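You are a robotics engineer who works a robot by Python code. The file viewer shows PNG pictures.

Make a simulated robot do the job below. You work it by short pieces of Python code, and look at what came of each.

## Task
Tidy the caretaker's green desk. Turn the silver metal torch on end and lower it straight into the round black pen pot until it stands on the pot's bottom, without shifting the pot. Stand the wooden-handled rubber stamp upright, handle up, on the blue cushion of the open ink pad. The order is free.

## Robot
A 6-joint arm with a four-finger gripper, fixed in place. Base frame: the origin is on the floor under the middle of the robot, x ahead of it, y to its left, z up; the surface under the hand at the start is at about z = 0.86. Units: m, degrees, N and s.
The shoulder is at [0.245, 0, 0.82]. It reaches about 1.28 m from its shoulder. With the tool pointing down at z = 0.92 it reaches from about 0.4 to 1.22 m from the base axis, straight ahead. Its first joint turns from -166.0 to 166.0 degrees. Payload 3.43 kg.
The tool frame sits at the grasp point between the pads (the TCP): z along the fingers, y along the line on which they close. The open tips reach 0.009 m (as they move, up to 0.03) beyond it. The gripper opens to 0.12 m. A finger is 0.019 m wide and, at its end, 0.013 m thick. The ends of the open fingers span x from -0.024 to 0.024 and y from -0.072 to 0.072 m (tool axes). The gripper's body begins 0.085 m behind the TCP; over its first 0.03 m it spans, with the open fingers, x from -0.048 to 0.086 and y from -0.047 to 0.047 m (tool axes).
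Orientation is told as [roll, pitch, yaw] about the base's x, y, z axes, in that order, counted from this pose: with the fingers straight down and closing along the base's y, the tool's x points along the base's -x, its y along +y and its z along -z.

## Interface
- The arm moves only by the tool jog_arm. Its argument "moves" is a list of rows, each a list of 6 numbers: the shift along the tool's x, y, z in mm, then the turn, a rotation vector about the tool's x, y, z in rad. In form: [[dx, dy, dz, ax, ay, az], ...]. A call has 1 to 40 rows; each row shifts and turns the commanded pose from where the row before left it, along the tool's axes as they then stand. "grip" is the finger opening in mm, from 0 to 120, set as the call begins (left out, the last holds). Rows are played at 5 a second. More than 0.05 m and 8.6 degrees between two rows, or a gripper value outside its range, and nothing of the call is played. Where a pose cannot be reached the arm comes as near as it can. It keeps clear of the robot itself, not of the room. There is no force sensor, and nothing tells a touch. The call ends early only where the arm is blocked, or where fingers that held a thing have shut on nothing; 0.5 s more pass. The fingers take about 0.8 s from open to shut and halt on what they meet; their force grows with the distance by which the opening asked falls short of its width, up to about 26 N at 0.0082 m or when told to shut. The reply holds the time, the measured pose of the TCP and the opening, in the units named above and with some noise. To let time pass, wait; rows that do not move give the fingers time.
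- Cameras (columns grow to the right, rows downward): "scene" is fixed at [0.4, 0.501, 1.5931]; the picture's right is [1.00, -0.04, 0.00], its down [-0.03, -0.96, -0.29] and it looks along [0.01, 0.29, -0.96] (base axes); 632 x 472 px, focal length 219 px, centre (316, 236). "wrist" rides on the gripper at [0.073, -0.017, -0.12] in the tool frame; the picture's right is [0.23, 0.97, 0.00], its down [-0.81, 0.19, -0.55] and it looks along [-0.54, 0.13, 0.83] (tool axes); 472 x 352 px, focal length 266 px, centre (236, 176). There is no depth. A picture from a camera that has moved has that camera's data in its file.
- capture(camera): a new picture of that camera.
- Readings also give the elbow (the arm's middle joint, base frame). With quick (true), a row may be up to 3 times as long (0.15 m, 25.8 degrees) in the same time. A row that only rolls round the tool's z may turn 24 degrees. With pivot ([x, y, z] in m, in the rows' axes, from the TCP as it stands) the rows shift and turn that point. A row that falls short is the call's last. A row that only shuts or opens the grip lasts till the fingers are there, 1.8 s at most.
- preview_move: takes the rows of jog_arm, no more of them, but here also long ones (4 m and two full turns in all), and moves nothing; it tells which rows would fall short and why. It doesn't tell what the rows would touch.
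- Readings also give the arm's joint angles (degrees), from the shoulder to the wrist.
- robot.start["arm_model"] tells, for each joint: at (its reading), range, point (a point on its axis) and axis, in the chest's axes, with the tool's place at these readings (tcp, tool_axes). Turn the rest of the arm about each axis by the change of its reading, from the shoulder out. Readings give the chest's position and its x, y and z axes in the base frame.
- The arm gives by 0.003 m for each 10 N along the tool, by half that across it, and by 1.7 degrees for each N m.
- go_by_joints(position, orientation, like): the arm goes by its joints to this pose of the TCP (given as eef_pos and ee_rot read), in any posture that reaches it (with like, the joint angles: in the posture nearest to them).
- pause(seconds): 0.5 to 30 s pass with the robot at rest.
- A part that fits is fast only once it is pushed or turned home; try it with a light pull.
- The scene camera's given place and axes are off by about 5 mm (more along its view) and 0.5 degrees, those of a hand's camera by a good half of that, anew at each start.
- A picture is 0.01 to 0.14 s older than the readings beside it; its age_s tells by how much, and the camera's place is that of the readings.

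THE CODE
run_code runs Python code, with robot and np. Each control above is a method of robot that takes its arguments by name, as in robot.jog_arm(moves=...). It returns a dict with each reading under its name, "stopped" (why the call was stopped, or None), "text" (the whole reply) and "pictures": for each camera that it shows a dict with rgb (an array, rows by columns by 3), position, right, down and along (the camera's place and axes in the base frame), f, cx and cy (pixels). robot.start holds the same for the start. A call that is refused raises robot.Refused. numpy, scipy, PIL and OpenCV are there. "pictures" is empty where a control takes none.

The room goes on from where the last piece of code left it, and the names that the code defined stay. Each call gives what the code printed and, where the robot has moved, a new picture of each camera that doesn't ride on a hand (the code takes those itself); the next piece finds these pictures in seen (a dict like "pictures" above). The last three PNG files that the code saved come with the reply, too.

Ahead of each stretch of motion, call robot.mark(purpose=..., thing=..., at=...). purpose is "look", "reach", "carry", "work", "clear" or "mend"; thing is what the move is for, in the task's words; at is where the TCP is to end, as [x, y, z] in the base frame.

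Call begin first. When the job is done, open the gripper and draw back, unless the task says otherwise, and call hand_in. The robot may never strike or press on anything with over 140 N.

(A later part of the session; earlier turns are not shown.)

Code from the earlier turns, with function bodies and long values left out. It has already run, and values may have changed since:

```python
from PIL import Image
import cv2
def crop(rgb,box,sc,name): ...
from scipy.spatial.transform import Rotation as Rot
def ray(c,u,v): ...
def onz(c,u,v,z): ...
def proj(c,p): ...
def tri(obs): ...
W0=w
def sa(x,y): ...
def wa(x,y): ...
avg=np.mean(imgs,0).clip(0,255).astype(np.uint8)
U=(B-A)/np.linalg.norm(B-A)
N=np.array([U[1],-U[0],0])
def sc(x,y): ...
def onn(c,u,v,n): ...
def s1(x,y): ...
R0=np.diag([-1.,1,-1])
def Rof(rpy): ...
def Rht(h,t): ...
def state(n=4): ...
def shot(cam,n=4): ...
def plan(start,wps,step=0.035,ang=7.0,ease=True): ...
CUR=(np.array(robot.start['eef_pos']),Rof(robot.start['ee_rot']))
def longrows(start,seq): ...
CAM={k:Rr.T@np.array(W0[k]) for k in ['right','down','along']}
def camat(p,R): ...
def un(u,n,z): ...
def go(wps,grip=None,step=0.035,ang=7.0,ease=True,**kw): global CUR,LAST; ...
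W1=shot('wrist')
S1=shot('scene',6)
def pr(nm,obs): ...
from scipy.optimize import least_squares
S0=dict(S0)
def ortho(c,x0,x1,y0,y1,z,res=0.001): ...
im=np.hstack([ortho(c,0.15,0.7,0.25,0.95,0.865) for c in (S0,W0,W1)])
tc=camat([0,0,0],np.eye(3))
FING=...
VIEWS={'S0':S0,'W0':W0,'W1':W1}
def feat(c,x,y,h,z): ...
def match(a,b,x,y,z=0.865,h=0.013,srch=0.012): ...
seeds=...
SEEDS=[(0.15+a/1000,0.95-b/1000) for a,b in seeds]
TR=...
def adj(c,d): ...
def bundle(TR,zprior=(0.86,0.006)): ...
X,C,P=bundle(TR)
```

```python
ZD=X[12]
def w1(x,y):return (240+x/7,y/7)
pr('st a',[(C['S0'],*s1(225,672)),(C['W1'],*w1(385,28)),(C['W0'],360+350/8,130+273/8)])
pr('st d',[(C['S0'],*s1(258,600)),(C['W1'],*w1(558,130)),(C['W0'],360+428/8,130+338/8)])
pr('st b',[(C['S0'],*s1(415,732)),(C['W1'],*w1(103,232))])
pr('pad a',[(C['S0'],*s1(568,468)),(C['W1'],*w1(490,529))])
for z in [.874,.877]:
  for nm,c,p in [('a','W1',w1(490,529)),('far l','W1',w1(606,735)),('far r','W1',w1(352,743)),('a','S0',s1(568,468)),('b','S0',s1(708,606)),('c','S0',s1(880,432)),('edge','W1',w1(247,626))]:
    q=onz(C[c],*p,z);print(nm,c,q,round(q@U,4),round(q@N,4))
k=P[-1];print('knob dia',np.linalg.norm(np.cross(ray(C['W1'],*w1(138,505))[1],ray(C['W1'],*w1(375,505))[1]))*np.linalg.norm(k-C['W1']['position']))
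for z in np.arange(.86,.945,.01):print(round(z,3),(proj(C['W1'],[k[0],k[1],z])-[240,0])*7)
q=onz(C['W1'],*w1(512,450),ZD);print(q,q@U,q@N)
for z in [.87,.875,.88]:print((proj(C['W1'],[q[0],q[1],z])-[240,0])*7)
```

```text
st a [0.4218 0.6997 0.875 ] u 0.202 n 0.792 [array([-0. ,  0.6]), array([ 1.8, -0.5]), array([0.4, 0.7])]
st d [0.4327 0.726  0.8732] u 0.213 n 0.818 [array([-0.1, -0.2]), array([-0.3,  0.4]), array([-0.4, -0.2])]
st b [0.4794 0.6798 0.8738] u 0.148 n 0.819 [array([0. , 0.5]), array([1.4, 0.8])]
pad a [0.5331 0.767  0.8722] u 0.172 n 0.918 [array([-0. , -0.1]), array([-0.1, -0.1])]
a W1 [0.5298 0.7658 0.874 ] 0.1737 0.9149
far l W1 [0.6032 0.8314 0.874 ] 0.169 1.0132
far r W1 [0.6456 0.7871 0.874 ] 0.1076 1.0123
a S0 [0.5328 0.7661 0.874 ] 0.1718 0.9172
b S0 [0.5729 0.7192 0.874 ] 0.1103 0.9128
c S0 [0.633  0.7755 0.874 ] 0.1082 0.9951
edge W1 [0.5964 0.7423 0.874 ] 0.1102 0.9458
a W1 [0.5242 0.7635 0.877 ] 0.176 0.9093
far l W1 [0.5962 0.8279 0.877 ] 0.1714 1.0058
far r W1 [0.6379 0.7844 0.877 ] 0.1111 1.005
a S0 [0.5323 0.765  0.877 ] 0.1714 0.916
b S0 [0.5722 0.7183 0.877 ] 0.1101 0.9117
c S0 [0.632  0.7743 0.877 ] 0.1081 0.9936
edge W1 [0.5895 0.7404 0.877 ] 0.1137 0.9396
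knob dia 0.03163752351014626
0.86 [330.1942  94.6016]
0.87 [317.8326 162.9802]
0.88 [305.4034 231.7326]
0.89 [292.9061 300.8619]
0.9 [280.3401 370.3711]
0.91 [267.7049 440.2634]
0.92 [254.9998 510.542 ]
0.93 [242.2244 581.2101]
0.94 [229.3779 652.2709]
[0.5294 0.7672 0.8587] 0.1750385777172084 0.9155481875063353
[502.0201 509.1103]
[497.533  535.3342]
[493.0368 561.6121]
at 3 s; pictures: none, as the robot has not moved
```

```python
Rn=Rof(LAST['ee_rot']);wc=np.array(LAST['eef_pos'])-0.243*Rn[:,2];el=np.array(LAST['elbow']);print(wc,el)
def fa(wc,pitch):
    h=np.array([wc[0]-.25,wc[1],0]);h/=np.linalg.norm(h);return h*np.cos(np.radians(pitch))-np.array([0,0,np.sin(np.radians(pitch))])
print('elbow->wrist pitch',np.degrees(np.arcsin((el-wc)[2]/np.linalg.norm(el-wc))),np.linalg.norm(el-wc))
for pit in [0,15,31]:
    ax=np.cross(Rn[:,2],fa(wc,pit));ax/=np.linalg.norm(ax);print(pit,ax)
    for L in [0,.03,.05,.07,.09]:print('  ',L,(proj(C['S0'],wc+L*ax)-[140,180])*5)
print('radius',21/218.8*((wc+.05*ax-S0['position'])@S0['along']))
```

```text
[0.1633 0.6563 1.1762] [0.2255 0.1389 1.2983]
elbow->wrist pitch 13.184928191836265 0.5352033929143796
0 [0.5936 0.0785 0.8009]
   0 [274.8521 228.7742]
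   0.03 [289.3403 200.3452]
   0.05 [299.888  179.6483]
   0.07 [311.242  157.3692]
   0.09 [323.4985 133.3193]
15 [0.5636 0.2841 0.7756]
   0 [274.8521 228.7742]
   0.03 [290.0951 186.0369]
   0.05 [301.0772 155.2462]
   0.07 [312.7918 122.4014]
   0.09 [325.315   87.2899]
31 [0.5021 0.4958 0.7086]
   0 [274.8521 228.7742]
   0.03 [290.1116 172.7893]
   0.05 [300.9376 133.0699]
   0.07 [312.3344  91.2567]
   0.09 [324.3482  47.1797]
radius 0.03983674250894472
at 3 s; pictures: none, as the robot has not moved
```

```python
def pose_from(c):
    M=np.stack([c['right'],c['down'],c['along']],1);Mt=np.stack([CAM['right'],CAM['down'],CAM['along']],1)
    R=Rot.from_matrix(M@Mt.T).as_matrix();return c['position']-R@CAM['position'],R
CUR=pose_from(W1);print(CUR[0],Rot.from_matrix(CUR[1]@R0).as_euler('xyz',degrees=True))
KNOB=np.array([0.456,0.7025,0.92]);Rg=Rht(-15,58);a=Rg[:,2]
G=KNOB-0.010*a
robot.mark(purpose='reach',thing='wooden-handled rubber stamp',at=G.tolist())
r=go([(G-0.06*a+[0,0,0.005],Rg),(G,Rg)],grip=70,step=0.025)
W2=shot('wrist');crop(W2['rgb'],(0,0,472,352),2.5,'w.png')
print(proj(adj(W2,X[6:12]),KNOB)*2.5)
crop(shot('scene')['rgb'],(200,150,400,300),5,'b.png')
```

```text
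[0.3574 0.6656 1.0296] [  0.1596 -53.1454   2.8532]
8 rows; stopped None pos [0.4486, 0.7048, 0.9263] rot [0.0, -57.8, -15.1] w 0.0695 err [0.7915 0.1051 1.0008] [ 0.0519  0.1931 -0.1   ] J [-90.7, 31.1, 0.0, 115.0, -57.5, 103.2, 98.6]
[594.8212 416.8743]
at 5 s; pictures: scene, w.png, b.png
```

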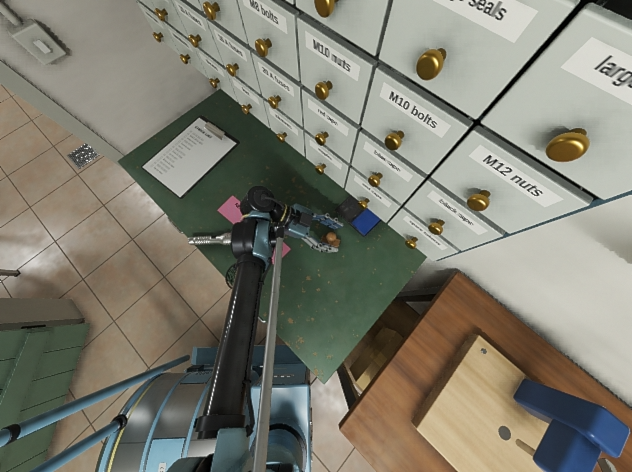

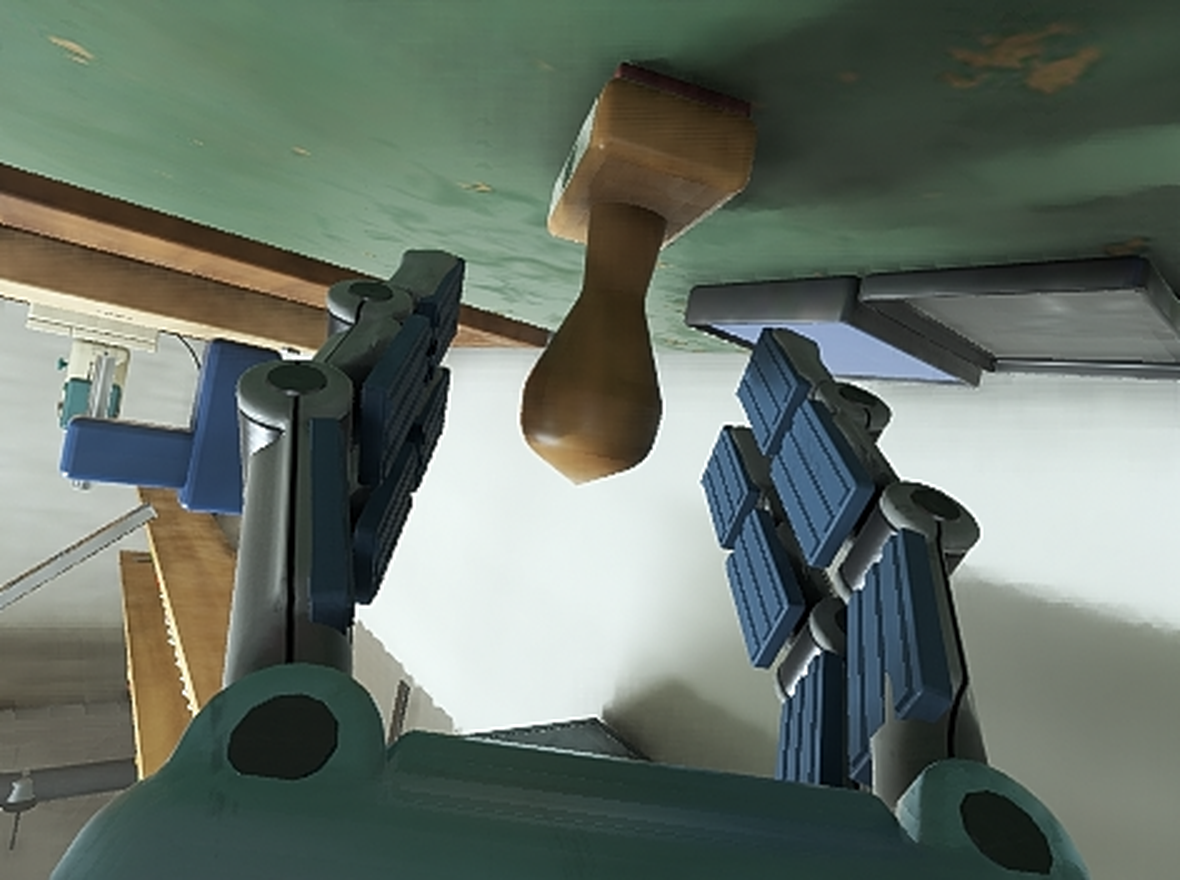

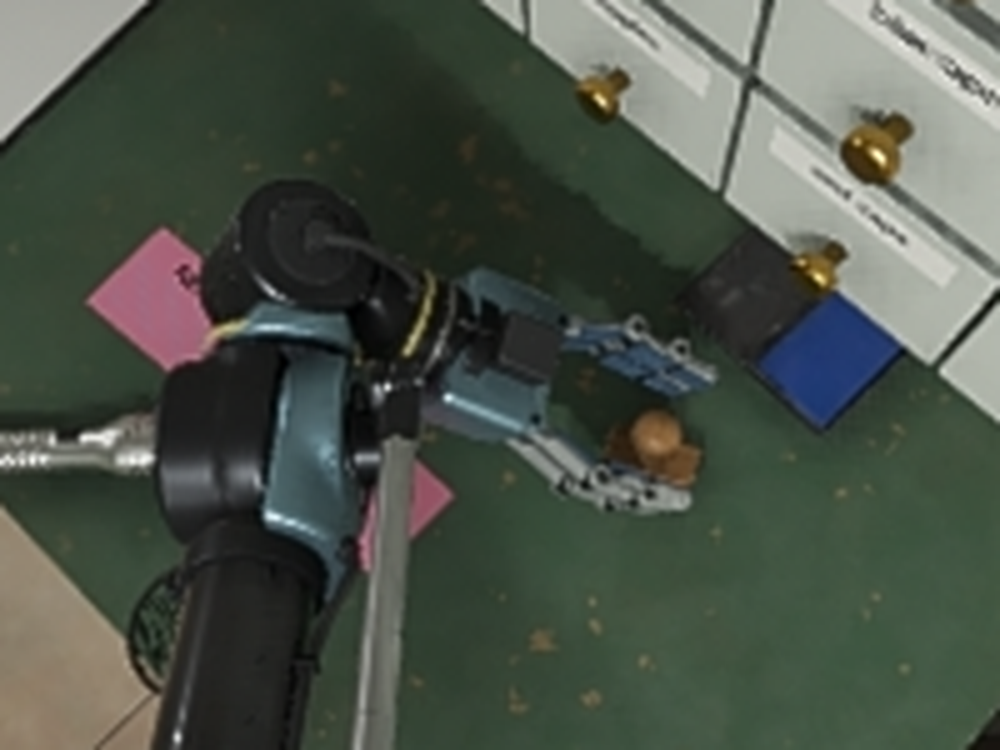

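```python
r=robot.jog_arm(moves=[[0]*6],grip=22);print(r['text'])
W3=shot('wrist');crop(W3['rgb'],(0,0,472,352),2.5,'w.png')
c2=adj(W2,X[6:12]);tca=adj(tc,X[6:12])
pr('pad a',[(C['S0'],*s1(568,468)),(C['W1'],*w1(490,529)),(c2,*wa(838,322))])
pr('pad b',[(C['S0'],*s1(708,606)),(c2,*wa(708,326))])
pr('pad far l',[(C['W1'],*w1(606,735)),(c2,*wa(958,380))])
print(onz(c2,*wa(958,380),.873)@N)
for q in [(765,329),(737,388),(724,427),(700,478),(797,384),(766,455)]:
    o,d=ray(tca,*wa(*q));print(o+d*(0.03475-o[1])/d[1])
```

```text
time_s: 6.3
eef_pos: [0.4489, 0.7047, 0.9265]
ee_rot: [0.4, -58.0, -15.6]
gripper_width: 0.0297
joint angles: [-90.7, 31.2, 0.0, 115.1, -57.9, 103.2, 98.7]
elbow: [0.2418, 0.2577, 1.2461]
joints allow a turn about the tool's z of: [70.0, -270.0]
chest position: [0.2566, 0.0001, 0.8164]
chest axes: [[0.9999, 0.0, -0.0132], [0.0, 1.0, 0.0], [0.0132, 0.0, 0.9999]]
pad a [0.5329 0.766  0.8725] u 0.172 n 0.917 [array([-0. ,  0.2]), array([-0.7, -0.1]), array([1.7, 0.5])]
pad b [0.5735 0.7217 0.8723] u 0.112 n 0.915 [array([ 0. , -0.6]), array([-1.8, -0.9])]
pad far l [0.6067 0.832  0.872 ] u 0.167 n 1.016 [array([-0.6, -0.4]), array([1. , 0.7])]
1.0068115275539748
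[0.0226 0.0348 0.0246]
[0.0053 0.0348 0.027 ]
[-0.0052  0.0348  0.025 ]
[-0.0235  0.0348  0.0271]
[ 0.0233  0.0348 -0.0031]
[ 0.0065  0.0348 -0.0039]
at 6 s; pictures: scene, w.png
```

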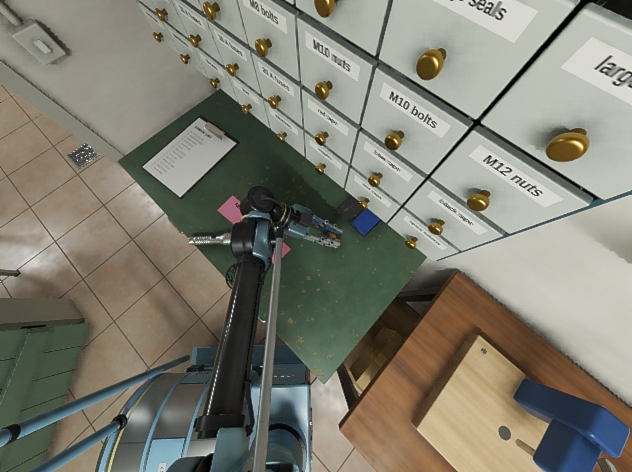

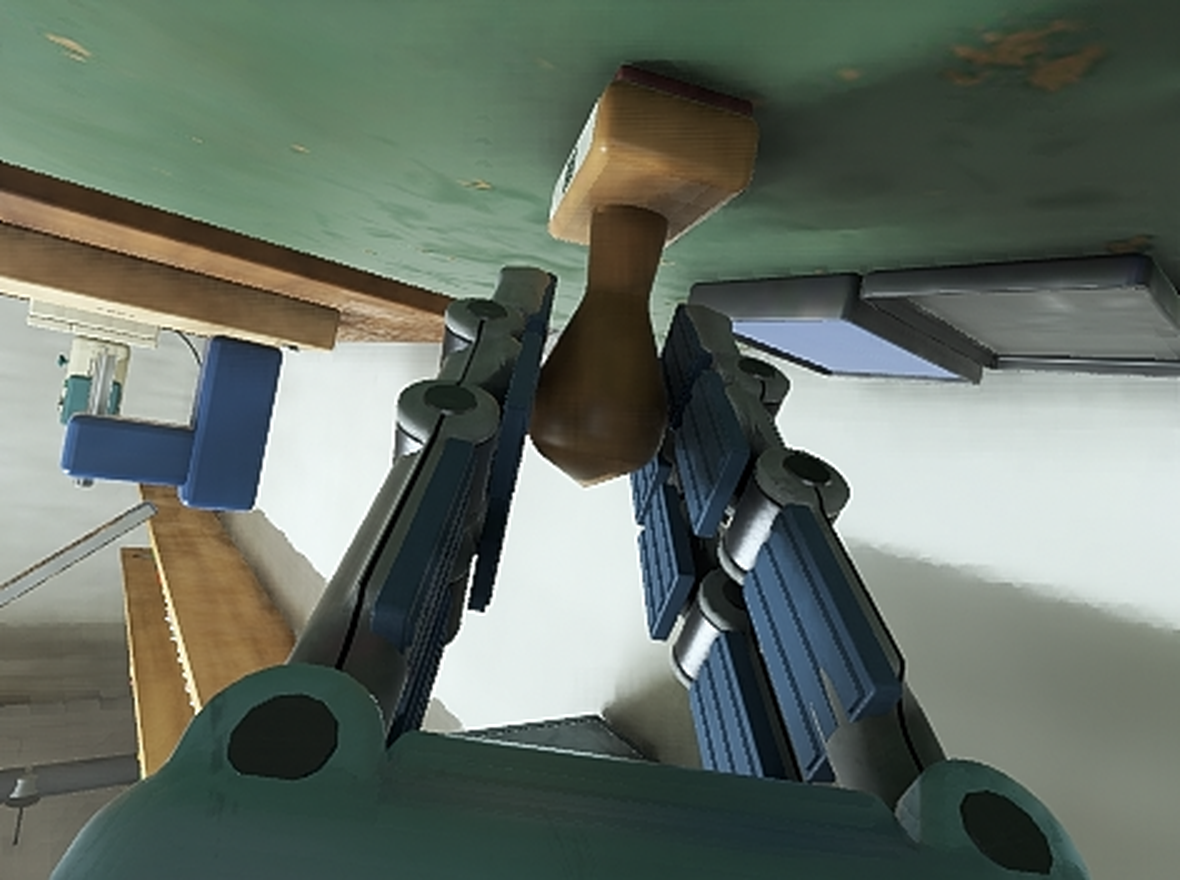

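```python
PADC=un(0.140,0.963,0.8725);Rp=Rht(47,58)
GP=PADC+[0,0,KNOB[2]-ZD]-0.010*Rp[:,2];print(GP)
robot.mark(purpose='carry',thing='wooden-handled rubber stamp',at=GP.tolist())
mid=G+(GP-G)*0.9;mid[2]=GP[2]+0.028
r=go([(G+[0.003,0.002,0.035],Rg),(mid,Rht(44,58)),(GP+[0,0,0.009],Rp)],step=0.025,ang=7)
W4=shot('wrist');crop(W4['rgb'],(0,0,472,352),2.5,'w.png')
crop(shot('scene')['rgb'],(270,170,430,330),6,'b.png')
```

```text
[0.582  0.7694 0.9391]
12 rows; stopped None pos [0.5823, 0.7691, 0.9493] rot [0.1, -57.8, 46.8] w 0.0297 err [ 0.3301 -0.2716  1.2046] [-0.1097  0.1755 -0.1153] J [-73.5, 18.2, 0.0, 118.2, -36.3, 40.5, 43.5]
at 9 s; pictures: scene, w.png, b.png
```

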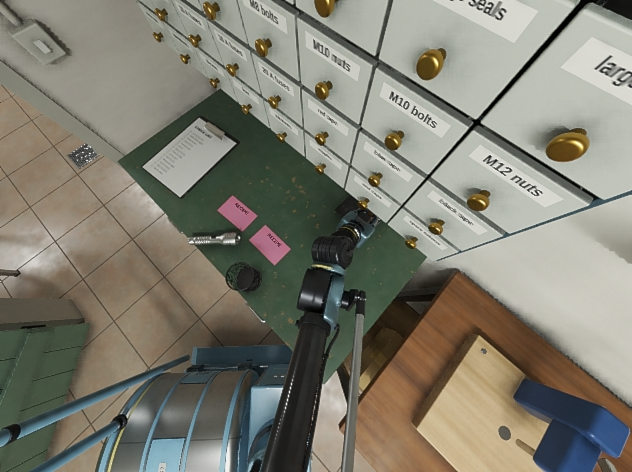

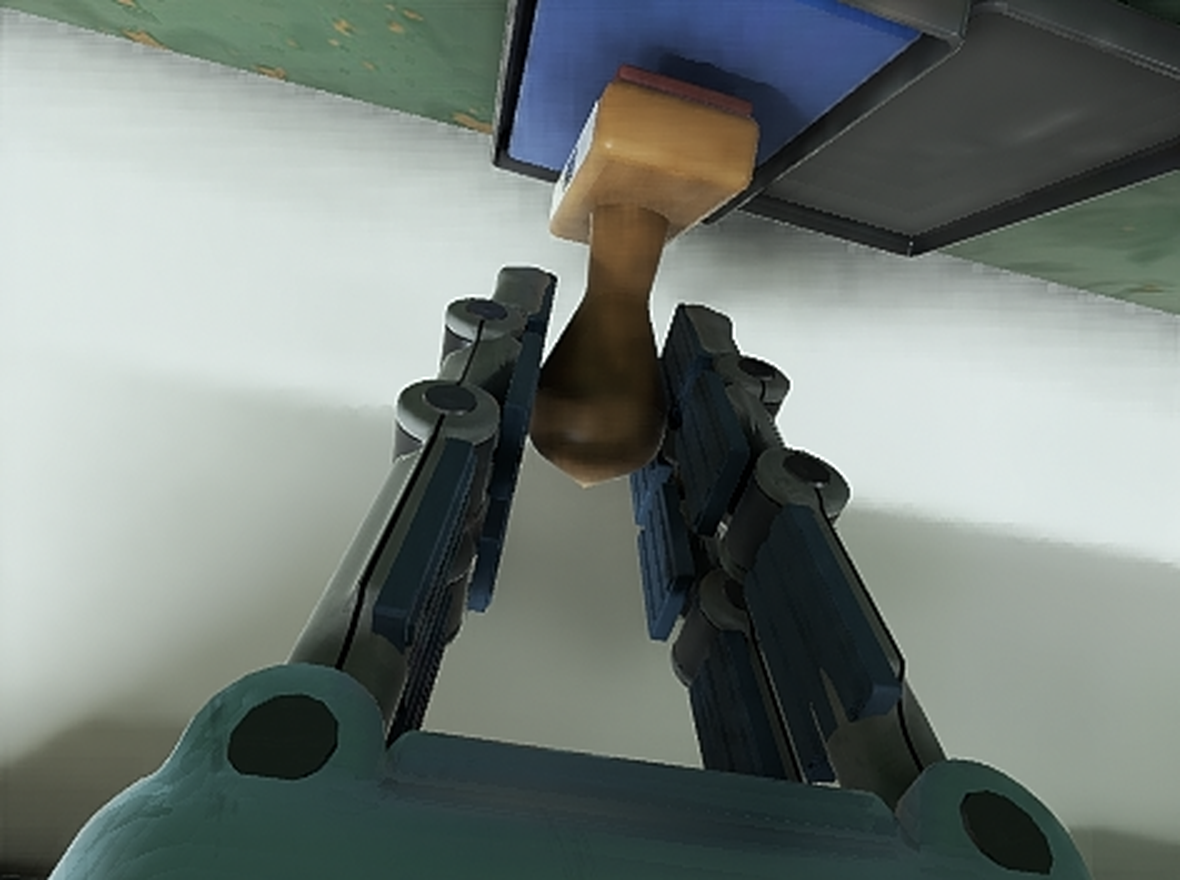

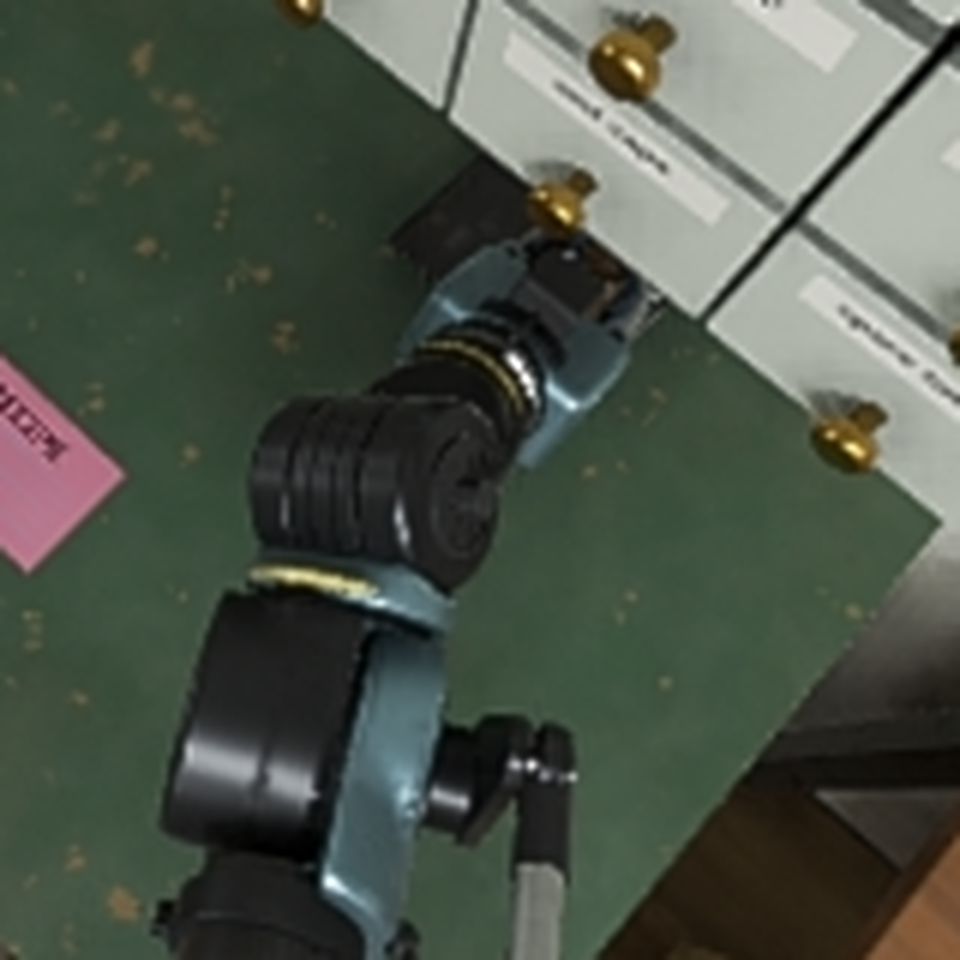

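```python
c4=adj(W4,X[6:12]);c3=adj(W3,X[6:12])
pr('pad a',[(C['W1'],*w1(490,529)),(c2,*wa(838,322)),(c4,*wa(921,36))])
pr('pad far r',[(C['W1'],*w1(352,743)),(c3,*wa(832,374)),(c4,*wa(510,157))])
for q in [(921,36),(510,157),(540,0),(760,165)]:
    p=onz(c4,*wa(*q),.8725);print(p@U,p@N)
p3,R3=pose_from(W3);p4,R4=pose_from(W4)
for q in [(622,65),(752,103)]:
    p=onz(c3,*wa(*q),ZD);p=p4+R4@R3.T@(p-p3);print('rubber corner',p,p@U,p@N)
p=p4+R4@R3.T@(np.array([.456,.7025,ZD])-p3);print(p,p@U,p@N,R4@R3.T@[0,0,1])
```

```text
pad a [0.5321 0.7654 0.8724] u 0.172 n 0.916 [array([-0.9, -0.5]), array([1.2, 0.1]), array([0.1, 1.8])]
pad far r [0.6457 0.7865 0.8735] u 0.107 n 1.012 [array([-0.3, -0.3]), array([ 0.2, -0.4]), array([0.1, 1.6])]
0.17093638755025717 0.9151487821556775
0.1068556542737767 1.0116881290156474
0.1089996334740367 0.9355932466261883
0.16892130282117795 0.9746345558162143
rubber corner [0.5758 0.7431 0.8817] 0.1252598407721129 0.9316807973125811
rubber corner [0.5584 0.7609 0.8817] 0.15013166247505194 0.9317553069283518
[0.588  0.7738 0.8815] 0.13858297439453332 0.9618918952564129 [0.0029 0.0043 1.    ]
at 9 s; pictures: none, as the robot has not moved
```

```python
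r=go([(GP+[0,0,-0.001],Rp)],step=0.005)
W5=shot('wrist');crop(W5['rgb'],(0,0,472,352),2.5,'w.png');print(pose_from(W5)[0]-p4)
```

```text
4 rows; stopped None pos [0.5827, 0.7695, 0.9405] rot [0.6, -57.9, 46.5] w 0.0297 err [0.7301 0.1284 2.4046] [0.1453 0.3004 0.0086] J [-73.4, 18.8, 0.0, 119.3, -36.1, 40.4, 43.5]
[ 0.0014  0.0017 -0.0093]
at 10 s; pictures: scene, w.png
```

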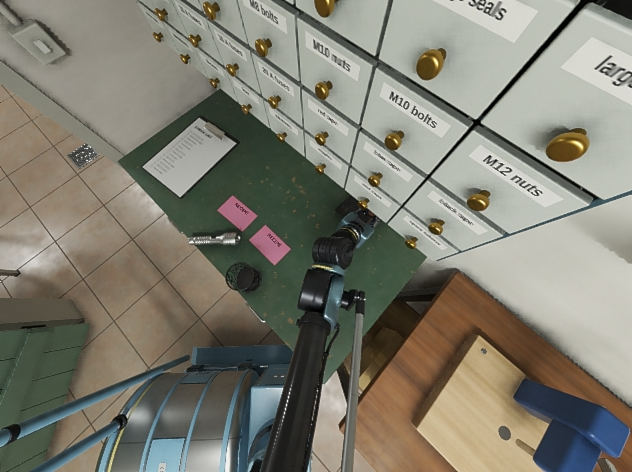

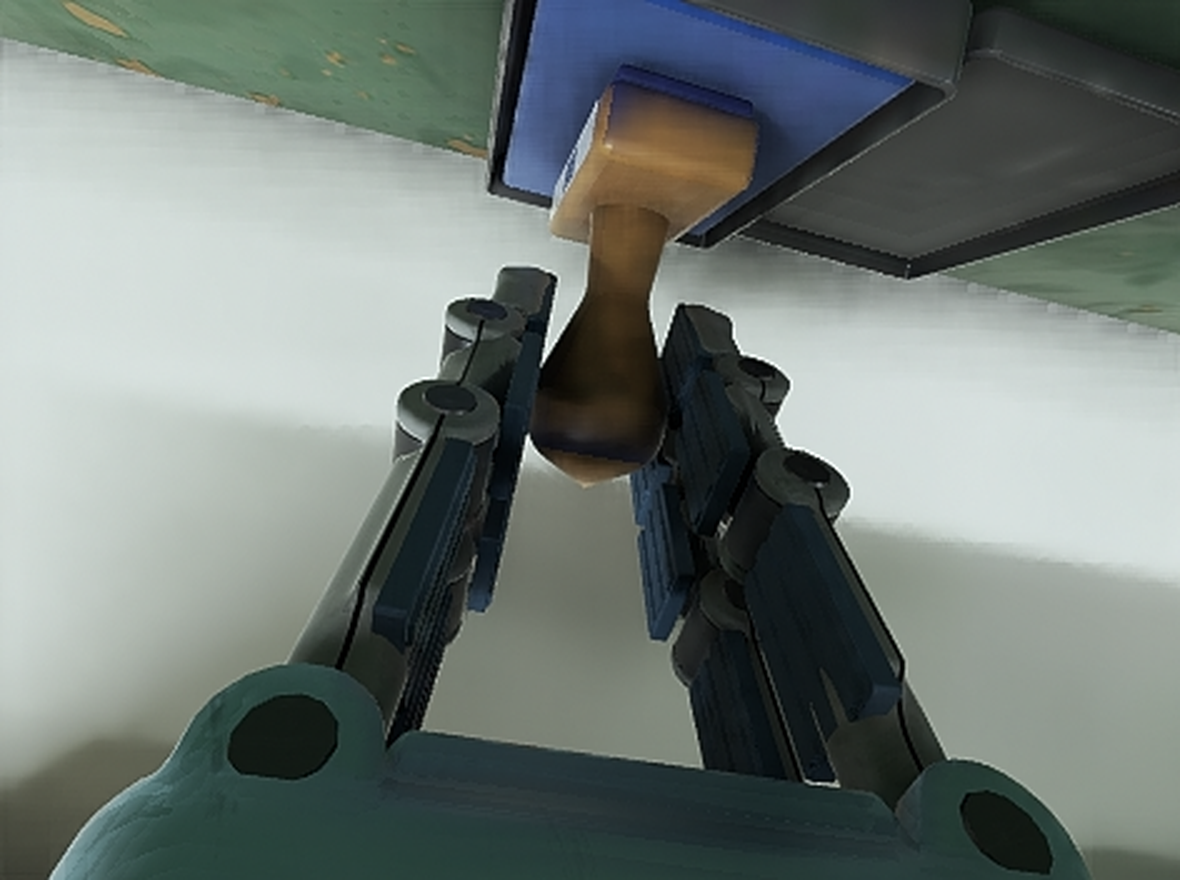

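```python
def s2(x,y):return (180+x/11,215+y/11)
cs=C['S0']
for nm,q,z in [('tail',(105,280),.872),('head',(635,260),.88),('hd top',(590,192),.88),('hd bot',(580,327),.88),('bar top',(250,235),.875),('bar bot',(250,317),.875),('button',(368,245),.888),('neck',(440,270),.877)]:print(nm,onz(cs,*s2(*q),z))
b=onz(cs,*s2(765,700),ZD+.002);print('pot bottom',b,[onz(cs,*s2(*q),ZD+.002) for q in [(627,700),(905,700),(750,842)]])
for z in [.94,.95,.96,.97]:print(z,onz(cs,*s2(660,672),z),onz(cs,*s2(503,690),z),onz(cs,*s2(817,660),z))
Sx=shot('scene',10);crop(Sx['rgb'],(180,215,280,300),11,'b.png')
crop(W0['rgb'],(372,0,472,50),10,'a.png')
```

```text
tail [-0.0234  0.7174  0.872 ]
head [0.143  0.7168 0.88  ]
hd top [0.1274 0.7392 0.88  ]
hd bot [0.1279 0.696  0.88  ]
bar top [0.0213 0.7298 0.875 ]
bar bot [0.0245 0.7034 0.875 ]
button [0.0644 0.7214 0.888 ]
neck [0.0822 0.7162 0.877 ]
pot bottom [0.1852 0.5844 0.8607] [array([0.1441, 0.5855, 0.8607]), array([0.227 , 0.5832, 0.8607]), array([0.1833, 0.5433, 0.8607])]
0.94 [0.1803 0.5836 0.94  ] [0.1388 0.58   0.94  ] [0.222  0.5856 0.94  ]
0.95 [0.1837 0.5823 0.95  ] [0.1429 0.5788 0.95  ] [0.2247 0.5843 0.95  ]
0.96 [0.1871 0.581  0.96  ] [0.1469 0.5776 0.96  ] [0.2275 0.583  0.96  ]
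0.97 [0.1905 0.5798 0.97  ] [0.151  0.5764 0.97  ] [0.2303 0.5817 0.97  ]
at 10 s; pictures: b.png, a.png
```

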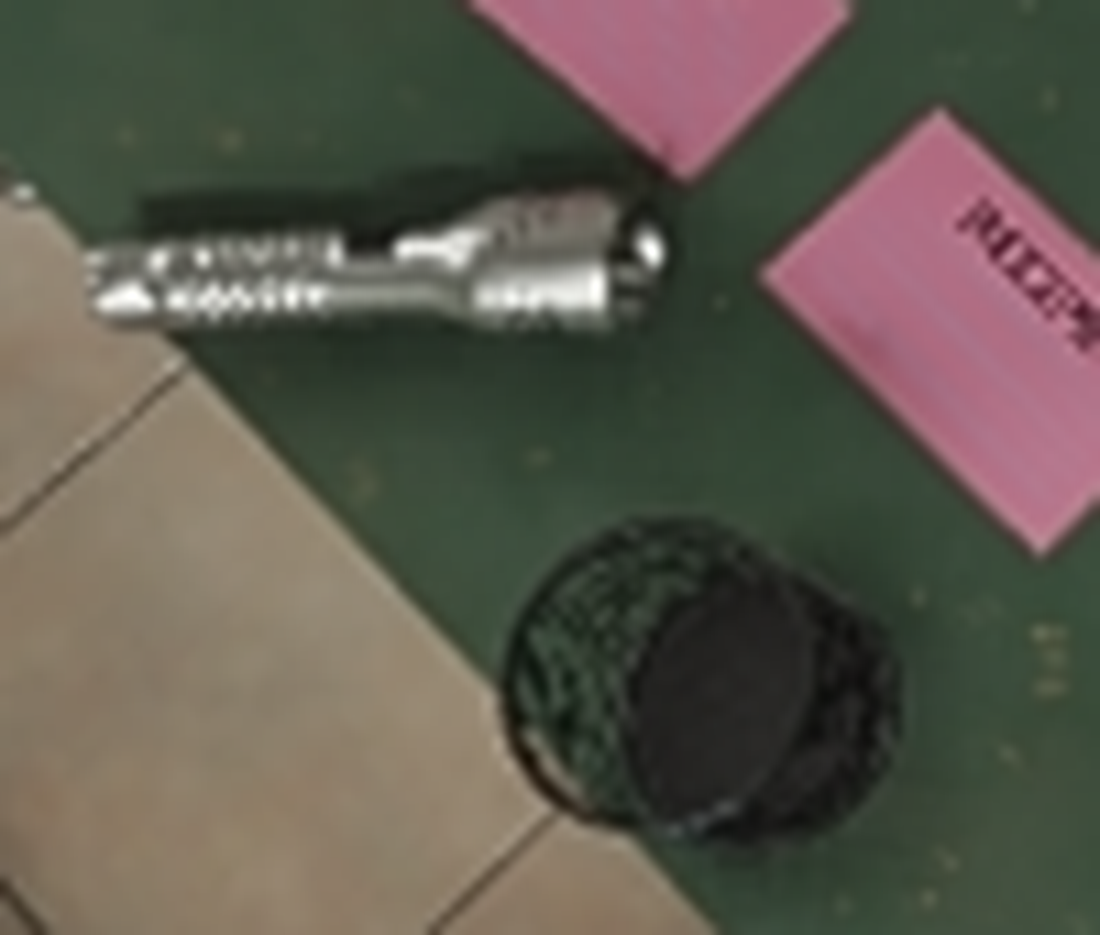

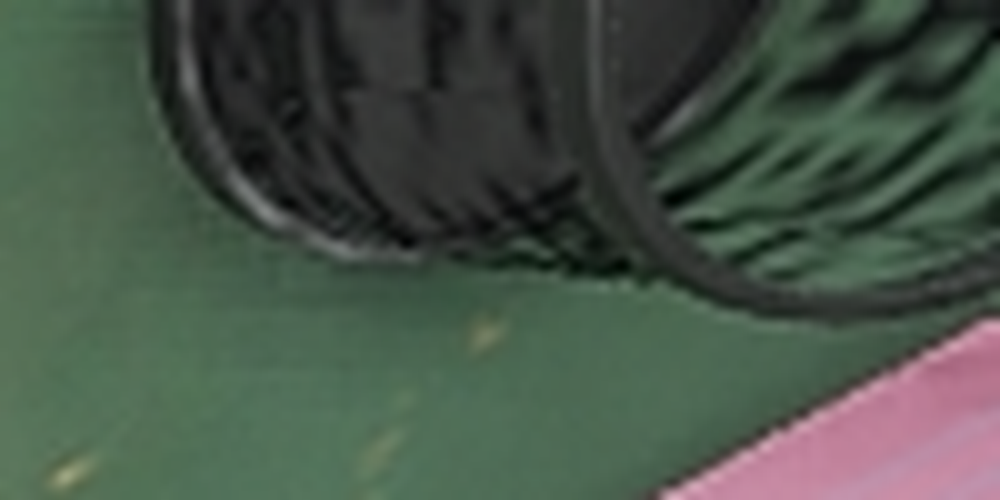

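```python
BK=GP-0.085*Rp[:,2]
robot.mark(purpose='clear',thing='wooden-handled rubber stamp',at=BK.tolist())
r=robot.jog_arm(moves=[[0]*6],grip=66);print(r['gripper_width'])
r=go([(BK,Rp)],step=0.03)
W6=shot('wrist');crop(W6['rgb'],(0,0,472,352),2.5,'w.png')
```

```text
0.0663
4 rows; stopped None pos [0.5325, 0.7171, 0.9849] rot [-0.1, -58.2, 47.1] w 0.0663 err [-0.3086  0.4474  0.7615] [ 0.1104 -0.175   0.0151] J [-76.8, 9.7, 0.0, 115.8, -39.7, 42.4, 47.6]
at 12 s; pictures: scene, w.png
```

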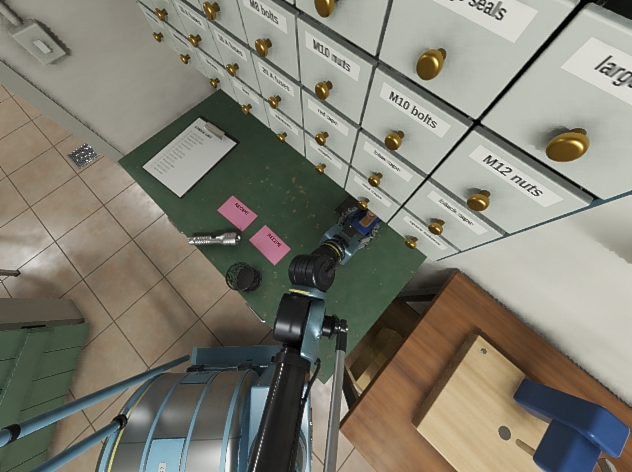

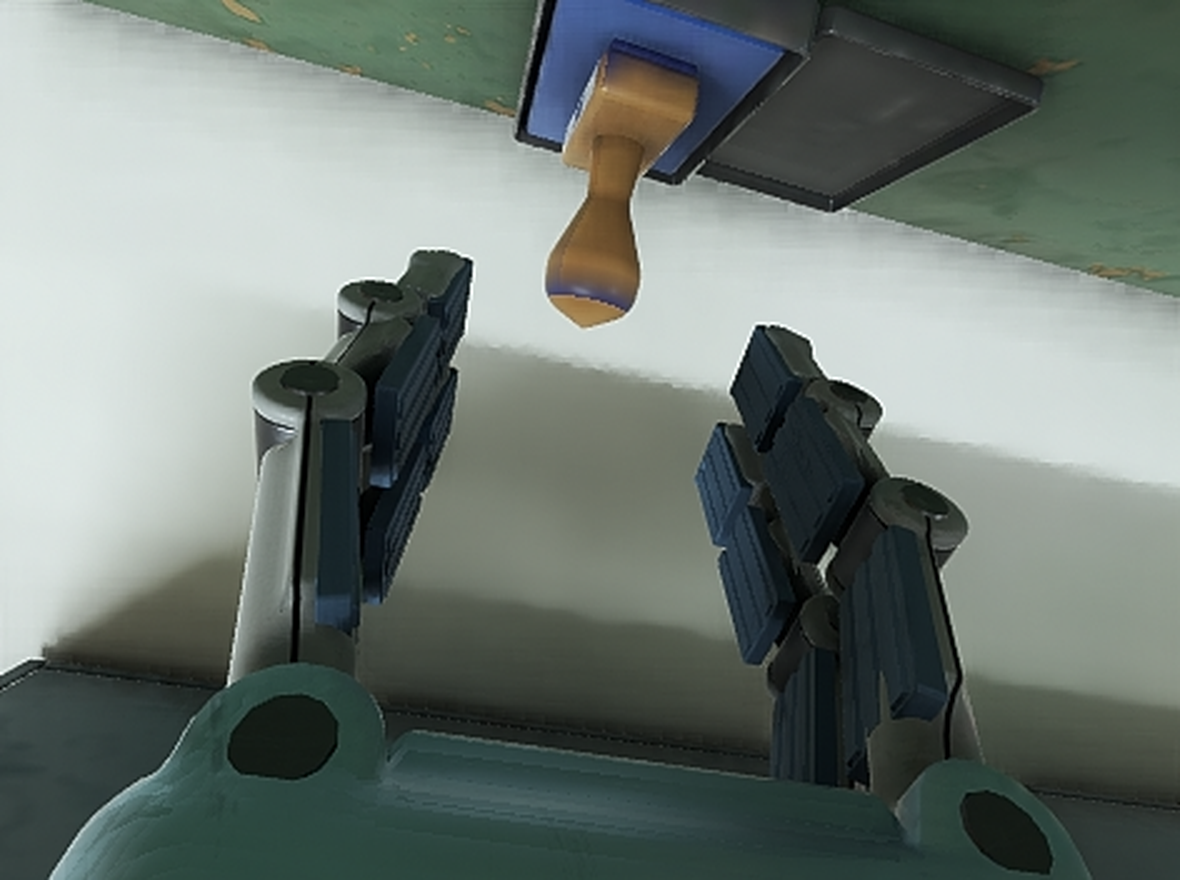

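```python
robot.mark(purpose='reach',thing='silver metal torch',at=[0.01,0.717,0.892])
r=go([((0.33,0.715,1.015),Rht(28,36)),((0.06,0.717,1.0),Rht(3,4)),((0.01,0.717,0.96),Rht(0,0))],step=0.042,ang=7.5)
W7=shot('wrist');crop(W7['rgb'],(0,0,472,352),2.5,'w.png')
```

```text
14 rows; stopped None pos [0.0113, 0.718, 0.9615] rot [0.1, -0.1, 0.2] w 0.0663 err [1.3 1.  1.5] [ 0.1002 -0.0998  0.2001] J [-109.2, 26.6, 0.0, 97.8, -0.8, 90.2, 109.1]
at 16 s; pictures: scene, w.png
```

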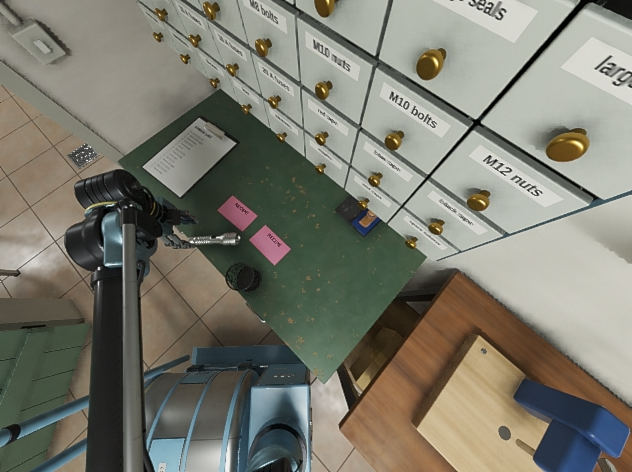

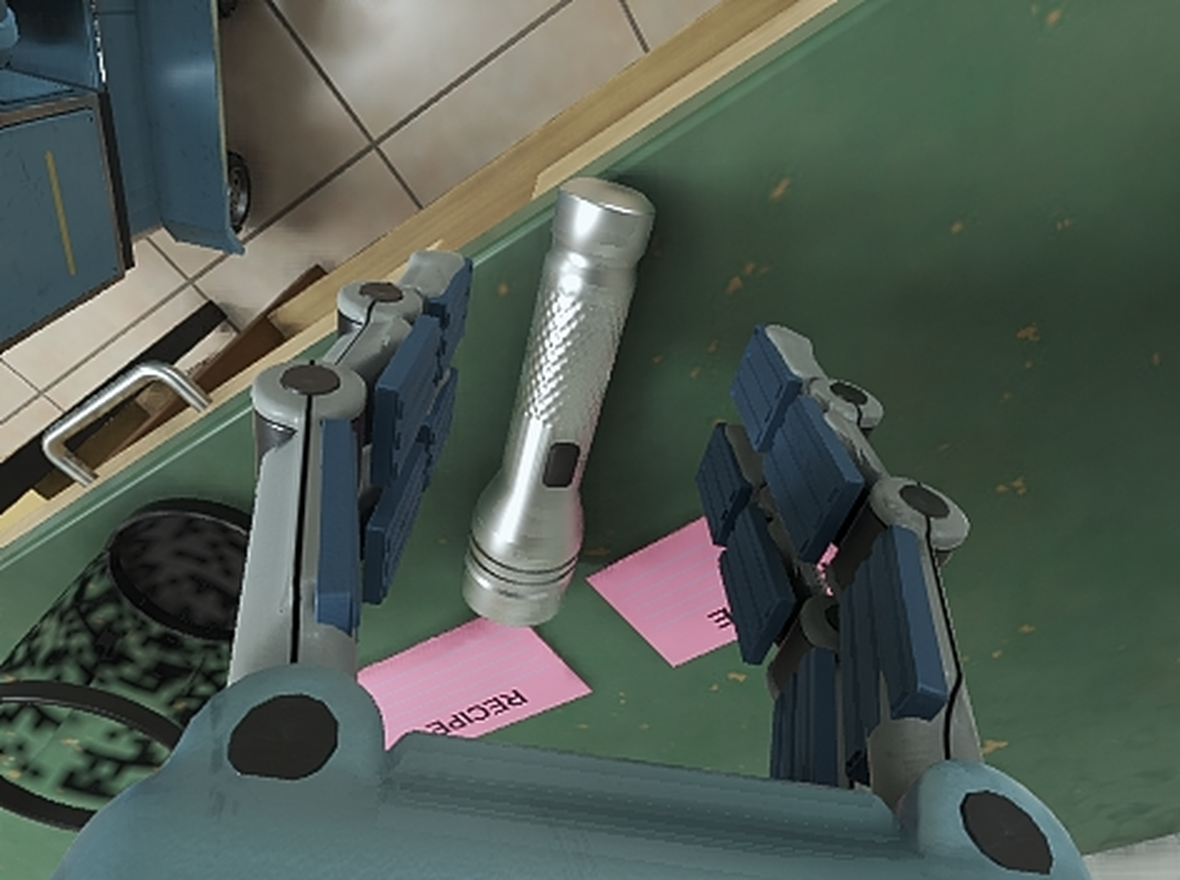

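```python
VIEWS['W7']=W7
TR2=TR+[(True,[('S0',*s2(688,184)),('W7',*wa(586,579))]),(True,[('S0',*s2(940,106)),('W7',*wa(593,691))]),(True,[('S0',*sa(438,230)),('W7',*wa(674,667))]),(False,[('S0',*s2(368,245)),('W7',*wa(561,465))])]
X,C,P=bundle(TR2);print(P[-4:]);ZD=X[12]
c7=C['W7'];cs=C['S0']
pr('tail centre',[(cs,*s2(103,280)),(c7,*wa(607,196))])
# pot fit
obs_top=[(c7,wa(*q)) for q in [(0,682),(60,680),(130,696),(175,725),(40,822),(80,831)]]+[(C['W0'],(372+a/10,b/10)) for a,b in [(550,20),(570,170),(660,275),(830,322),(950,312)]]+[(cs,s2(*q)) for q in [(503,690),(550,565),(670,515),(560,803)]]
obs_bot=[(c7,wa(*q)) for q in [(180,498),(235,506),(135,511)]]+[(C['W0'],(372+a/10,b/10)) for a,b in [(145,20),(175,140),(260,228)]]+[(cs,s2(*q)) for q in [(905,700),(750,843),(860,800)]]
def rs_(x):
    return [np.linalg.norm(onz(c,*q,x[2])[:2]-x[:2])-x[3] for c,q in obs_top]+[np.linalg.norm(onz(c,*q,ZD+.001)[:2]-x[:2])-x[4] for c,q in obs_bot]
s_=least_squares(rs_,[.185,.583,.95,.041,.041]);print('pot',s_.x,s_.fun*1000)
crop(W7['rgb'],(170,60,290,260),6,'a.png')
```

```text
scene [ 0.0005  0.0005  0.0067  0.0015 -0.0013 -0.0083] 
wrist [-0.0024 -0.0043 -0.0014  0.0014 -0.003  -0.0004] 
z 0.8597361561472298 0.001449513818950868 fing [-0.0015  0.0001 -0.0006  0.0017] rms 0.342802545123136 max 1.7337760424739201
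[0.0028 0.0024 0.0018 0.0033 0.0041 0.0024 0.0005 0.0011 0.0011 0.0028 0.0026 0.0018]
[[0.1514 0.7469 0.8597]
 [0.2306 0.7697 0.8598]
 [0.2014 0.8046 0.8598]
 [0.0679 0.7189 0.8925]]
tail centre [-0.0192  0.7141  0.8774] u 0.522 n 0.487 [array([-0. ,  0.1]), array([0.4, 0.2])]
pot [0.1848 0.5817 0.9527 0.044  0.0421] [ 1.6213  3.4432  4.4075  0.8791  4.6803  3.4702  0.1052 -0.0782 -1.5247 -2.4111 -1.4955 -3.9351 -2.208  -2.9283 -4.0259  0.3902  1.3296 -0.062
  0.7222  0.4196 -0.1681  0.7738 -2.8858 -0.5195]
at 16 s; pictures: a.png
```

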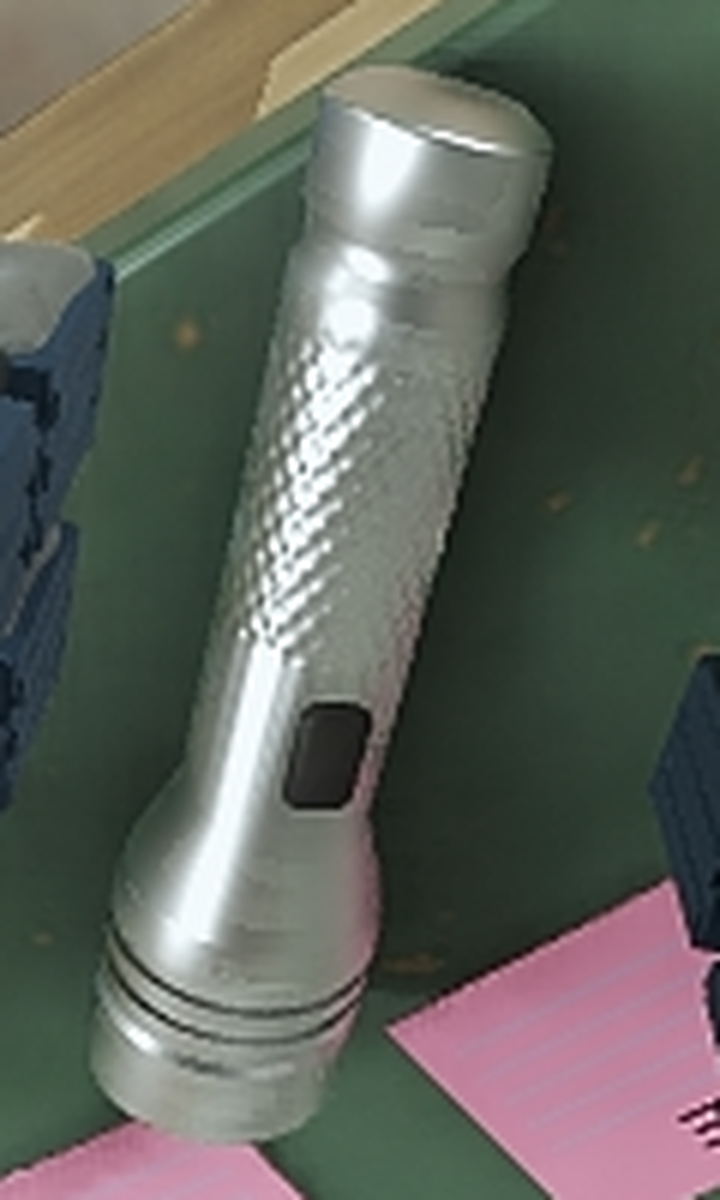

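```python
def w7(x,y):return (170+x/6,60+y/6)
bar=[(284,280),(247,470),(215,630),(190,750),(505,320),(462,490),(415,655),(375,795)]
cap=[(320,110),(305,205),(551,165),(530,240)];hd=[(110,915),(92,1030),(377,935),(333,1070)]
endp=[(240,1143),(150,1125),(300,1125)];tailp=[(400,66),(480,88),(400,126),(480,149)]
def ld(c,q,p,a):
    o,d=ray(c,*q);n=np.cross(d,a);return abs((p-o)@n)/np.linalg.norm(n)
def cd(c,q,p,a):
    o,d=ray(c,*q);e1=np.cross(a,[0,0,1.]) if abs(a[2])<.9 else np.cross(a,[0,1.,0]);e1/=np.linalg.norm(e1);return o,d,e1,np.cross(a,e1)
TH=np.linspace(0,2*np.pi,3000)
def circ_res(c,q,p,a,r):
    o,d,e1,e2=cd(c,q,p,a);pts=p+r*(np.outer(np.cos(TH),e1)+np.outer(np.sin(TH),e2))
    h=o+d*((p-o)@a)/(d@a)
    return np.linalg.norm(np.cross(pts-o,d),axis=1).min()*np.sign(np.linalg.norm(h-p)-r)
def rt(x):
    T,H=x[:3],x[3:6];a=(H-T)/np.linalg.norm(H-T)
    r=[ld(c7,w7(*q),T,a)-x[6] for q in bar]+[ld(c7,w7(*q),T,a)-x[7] for q in cap]+[ld(c7,w7(*q),T,a)-x[8] for q in hd]
    r+=[circ_res(c7,w7(*q),H,a,x[8]) for q in endp]+[circ_res(c7,w7(*q),T,a,x[7]) for q in tailp]
    r+=[.3*circ_res(cs,s2(668,255),H,a,x[8]),.3*circ_res(cs,s2(86,280),T,a,x[7])]
    r+=[.3*((H-.035*a)[2]-x[8]-ZD)]
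    return np.array(r)*1000
s_=least_squares(rt,[-.02,.714,.876,.143,.716,.882,.013,.015,.021],diff_step=1e-4);x=s_.x;print(x,s_.fun)
TT,TH_=x[:3],x[3:6];ax=(TH_-TT)/np.linalg.norm(TH_-TT);print(np.linalg.norm(TH_-TT),np.degrees(np.arcsin(ax[2])),np.degrees(np.arctan2(ax[1],ax[0])))
print('cap end',onz(c7,*w7(410,255),.891),'btn',onz(c7,*w7(335,703),.893))
```

```text
[-0.02    0.7146  0.8776  0.1449  0.7143  0.8778  0.0147  0.0145  0.0216] [ 0.1379 -0.0892 -0.1865 -0.1174 -0.5298  0.2042  0.2686  0.3122  0.2124 -0.325  -0.0844 -0.029   0.5096 -0.015   0.1532 -0.2683 -0.2199 -0.0631
  0.1414  0.6307  0.3424  0.2348  0.4611  0.3898 -1.057  -1.0623]
0.16488306135266872 0.08058501328006783 -0.10621459762622332
cap end [-0.0055  0.7137  0.891 ] btn [0.0583 0.7182 0.893 ]
at 16 s; pictures: none, as the robot has not moved
```

```python
p7,R7=pose_from(W7);print(p7,Rot.from_matrix(R7@R0).as_euler('xyz',degrees=True))
CUR=((p7+np.array(LAST['eef_pos'])+CUR[0]+[0,0,.001])/3,CUR[1])
GT=np.array([0.012,0.7145,0.894])
robot.mark(purpose='reach',thing='silver metal torch',at=GT.tolist())
r=go([(GT,Rht(0,0))],step=0.022)
W8=shot('wrist');crop(W8['rgb'],(0,0,472,352),2.5,'w.png')
crop(W8['rgb'],(150,80,310,310),5,'a.png')
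```

```text
[0.0103 0.7171 0.9626] [ 0.0128  0.0071 -0.0801]
5 rows; stopped None pos [0.0116, 0.7137, 0.8943] rot [0.0, -0.1, 0.1] w 0.0663 err [-0.4 -0.8  0.3] [ 0.0001 -0.1     0.1   ] J [-109.1, 27.7, 0.0, 106.2, -0.7, 90.2, 109.1]
at 17 s; pictures: scene, w.png, a.png
```

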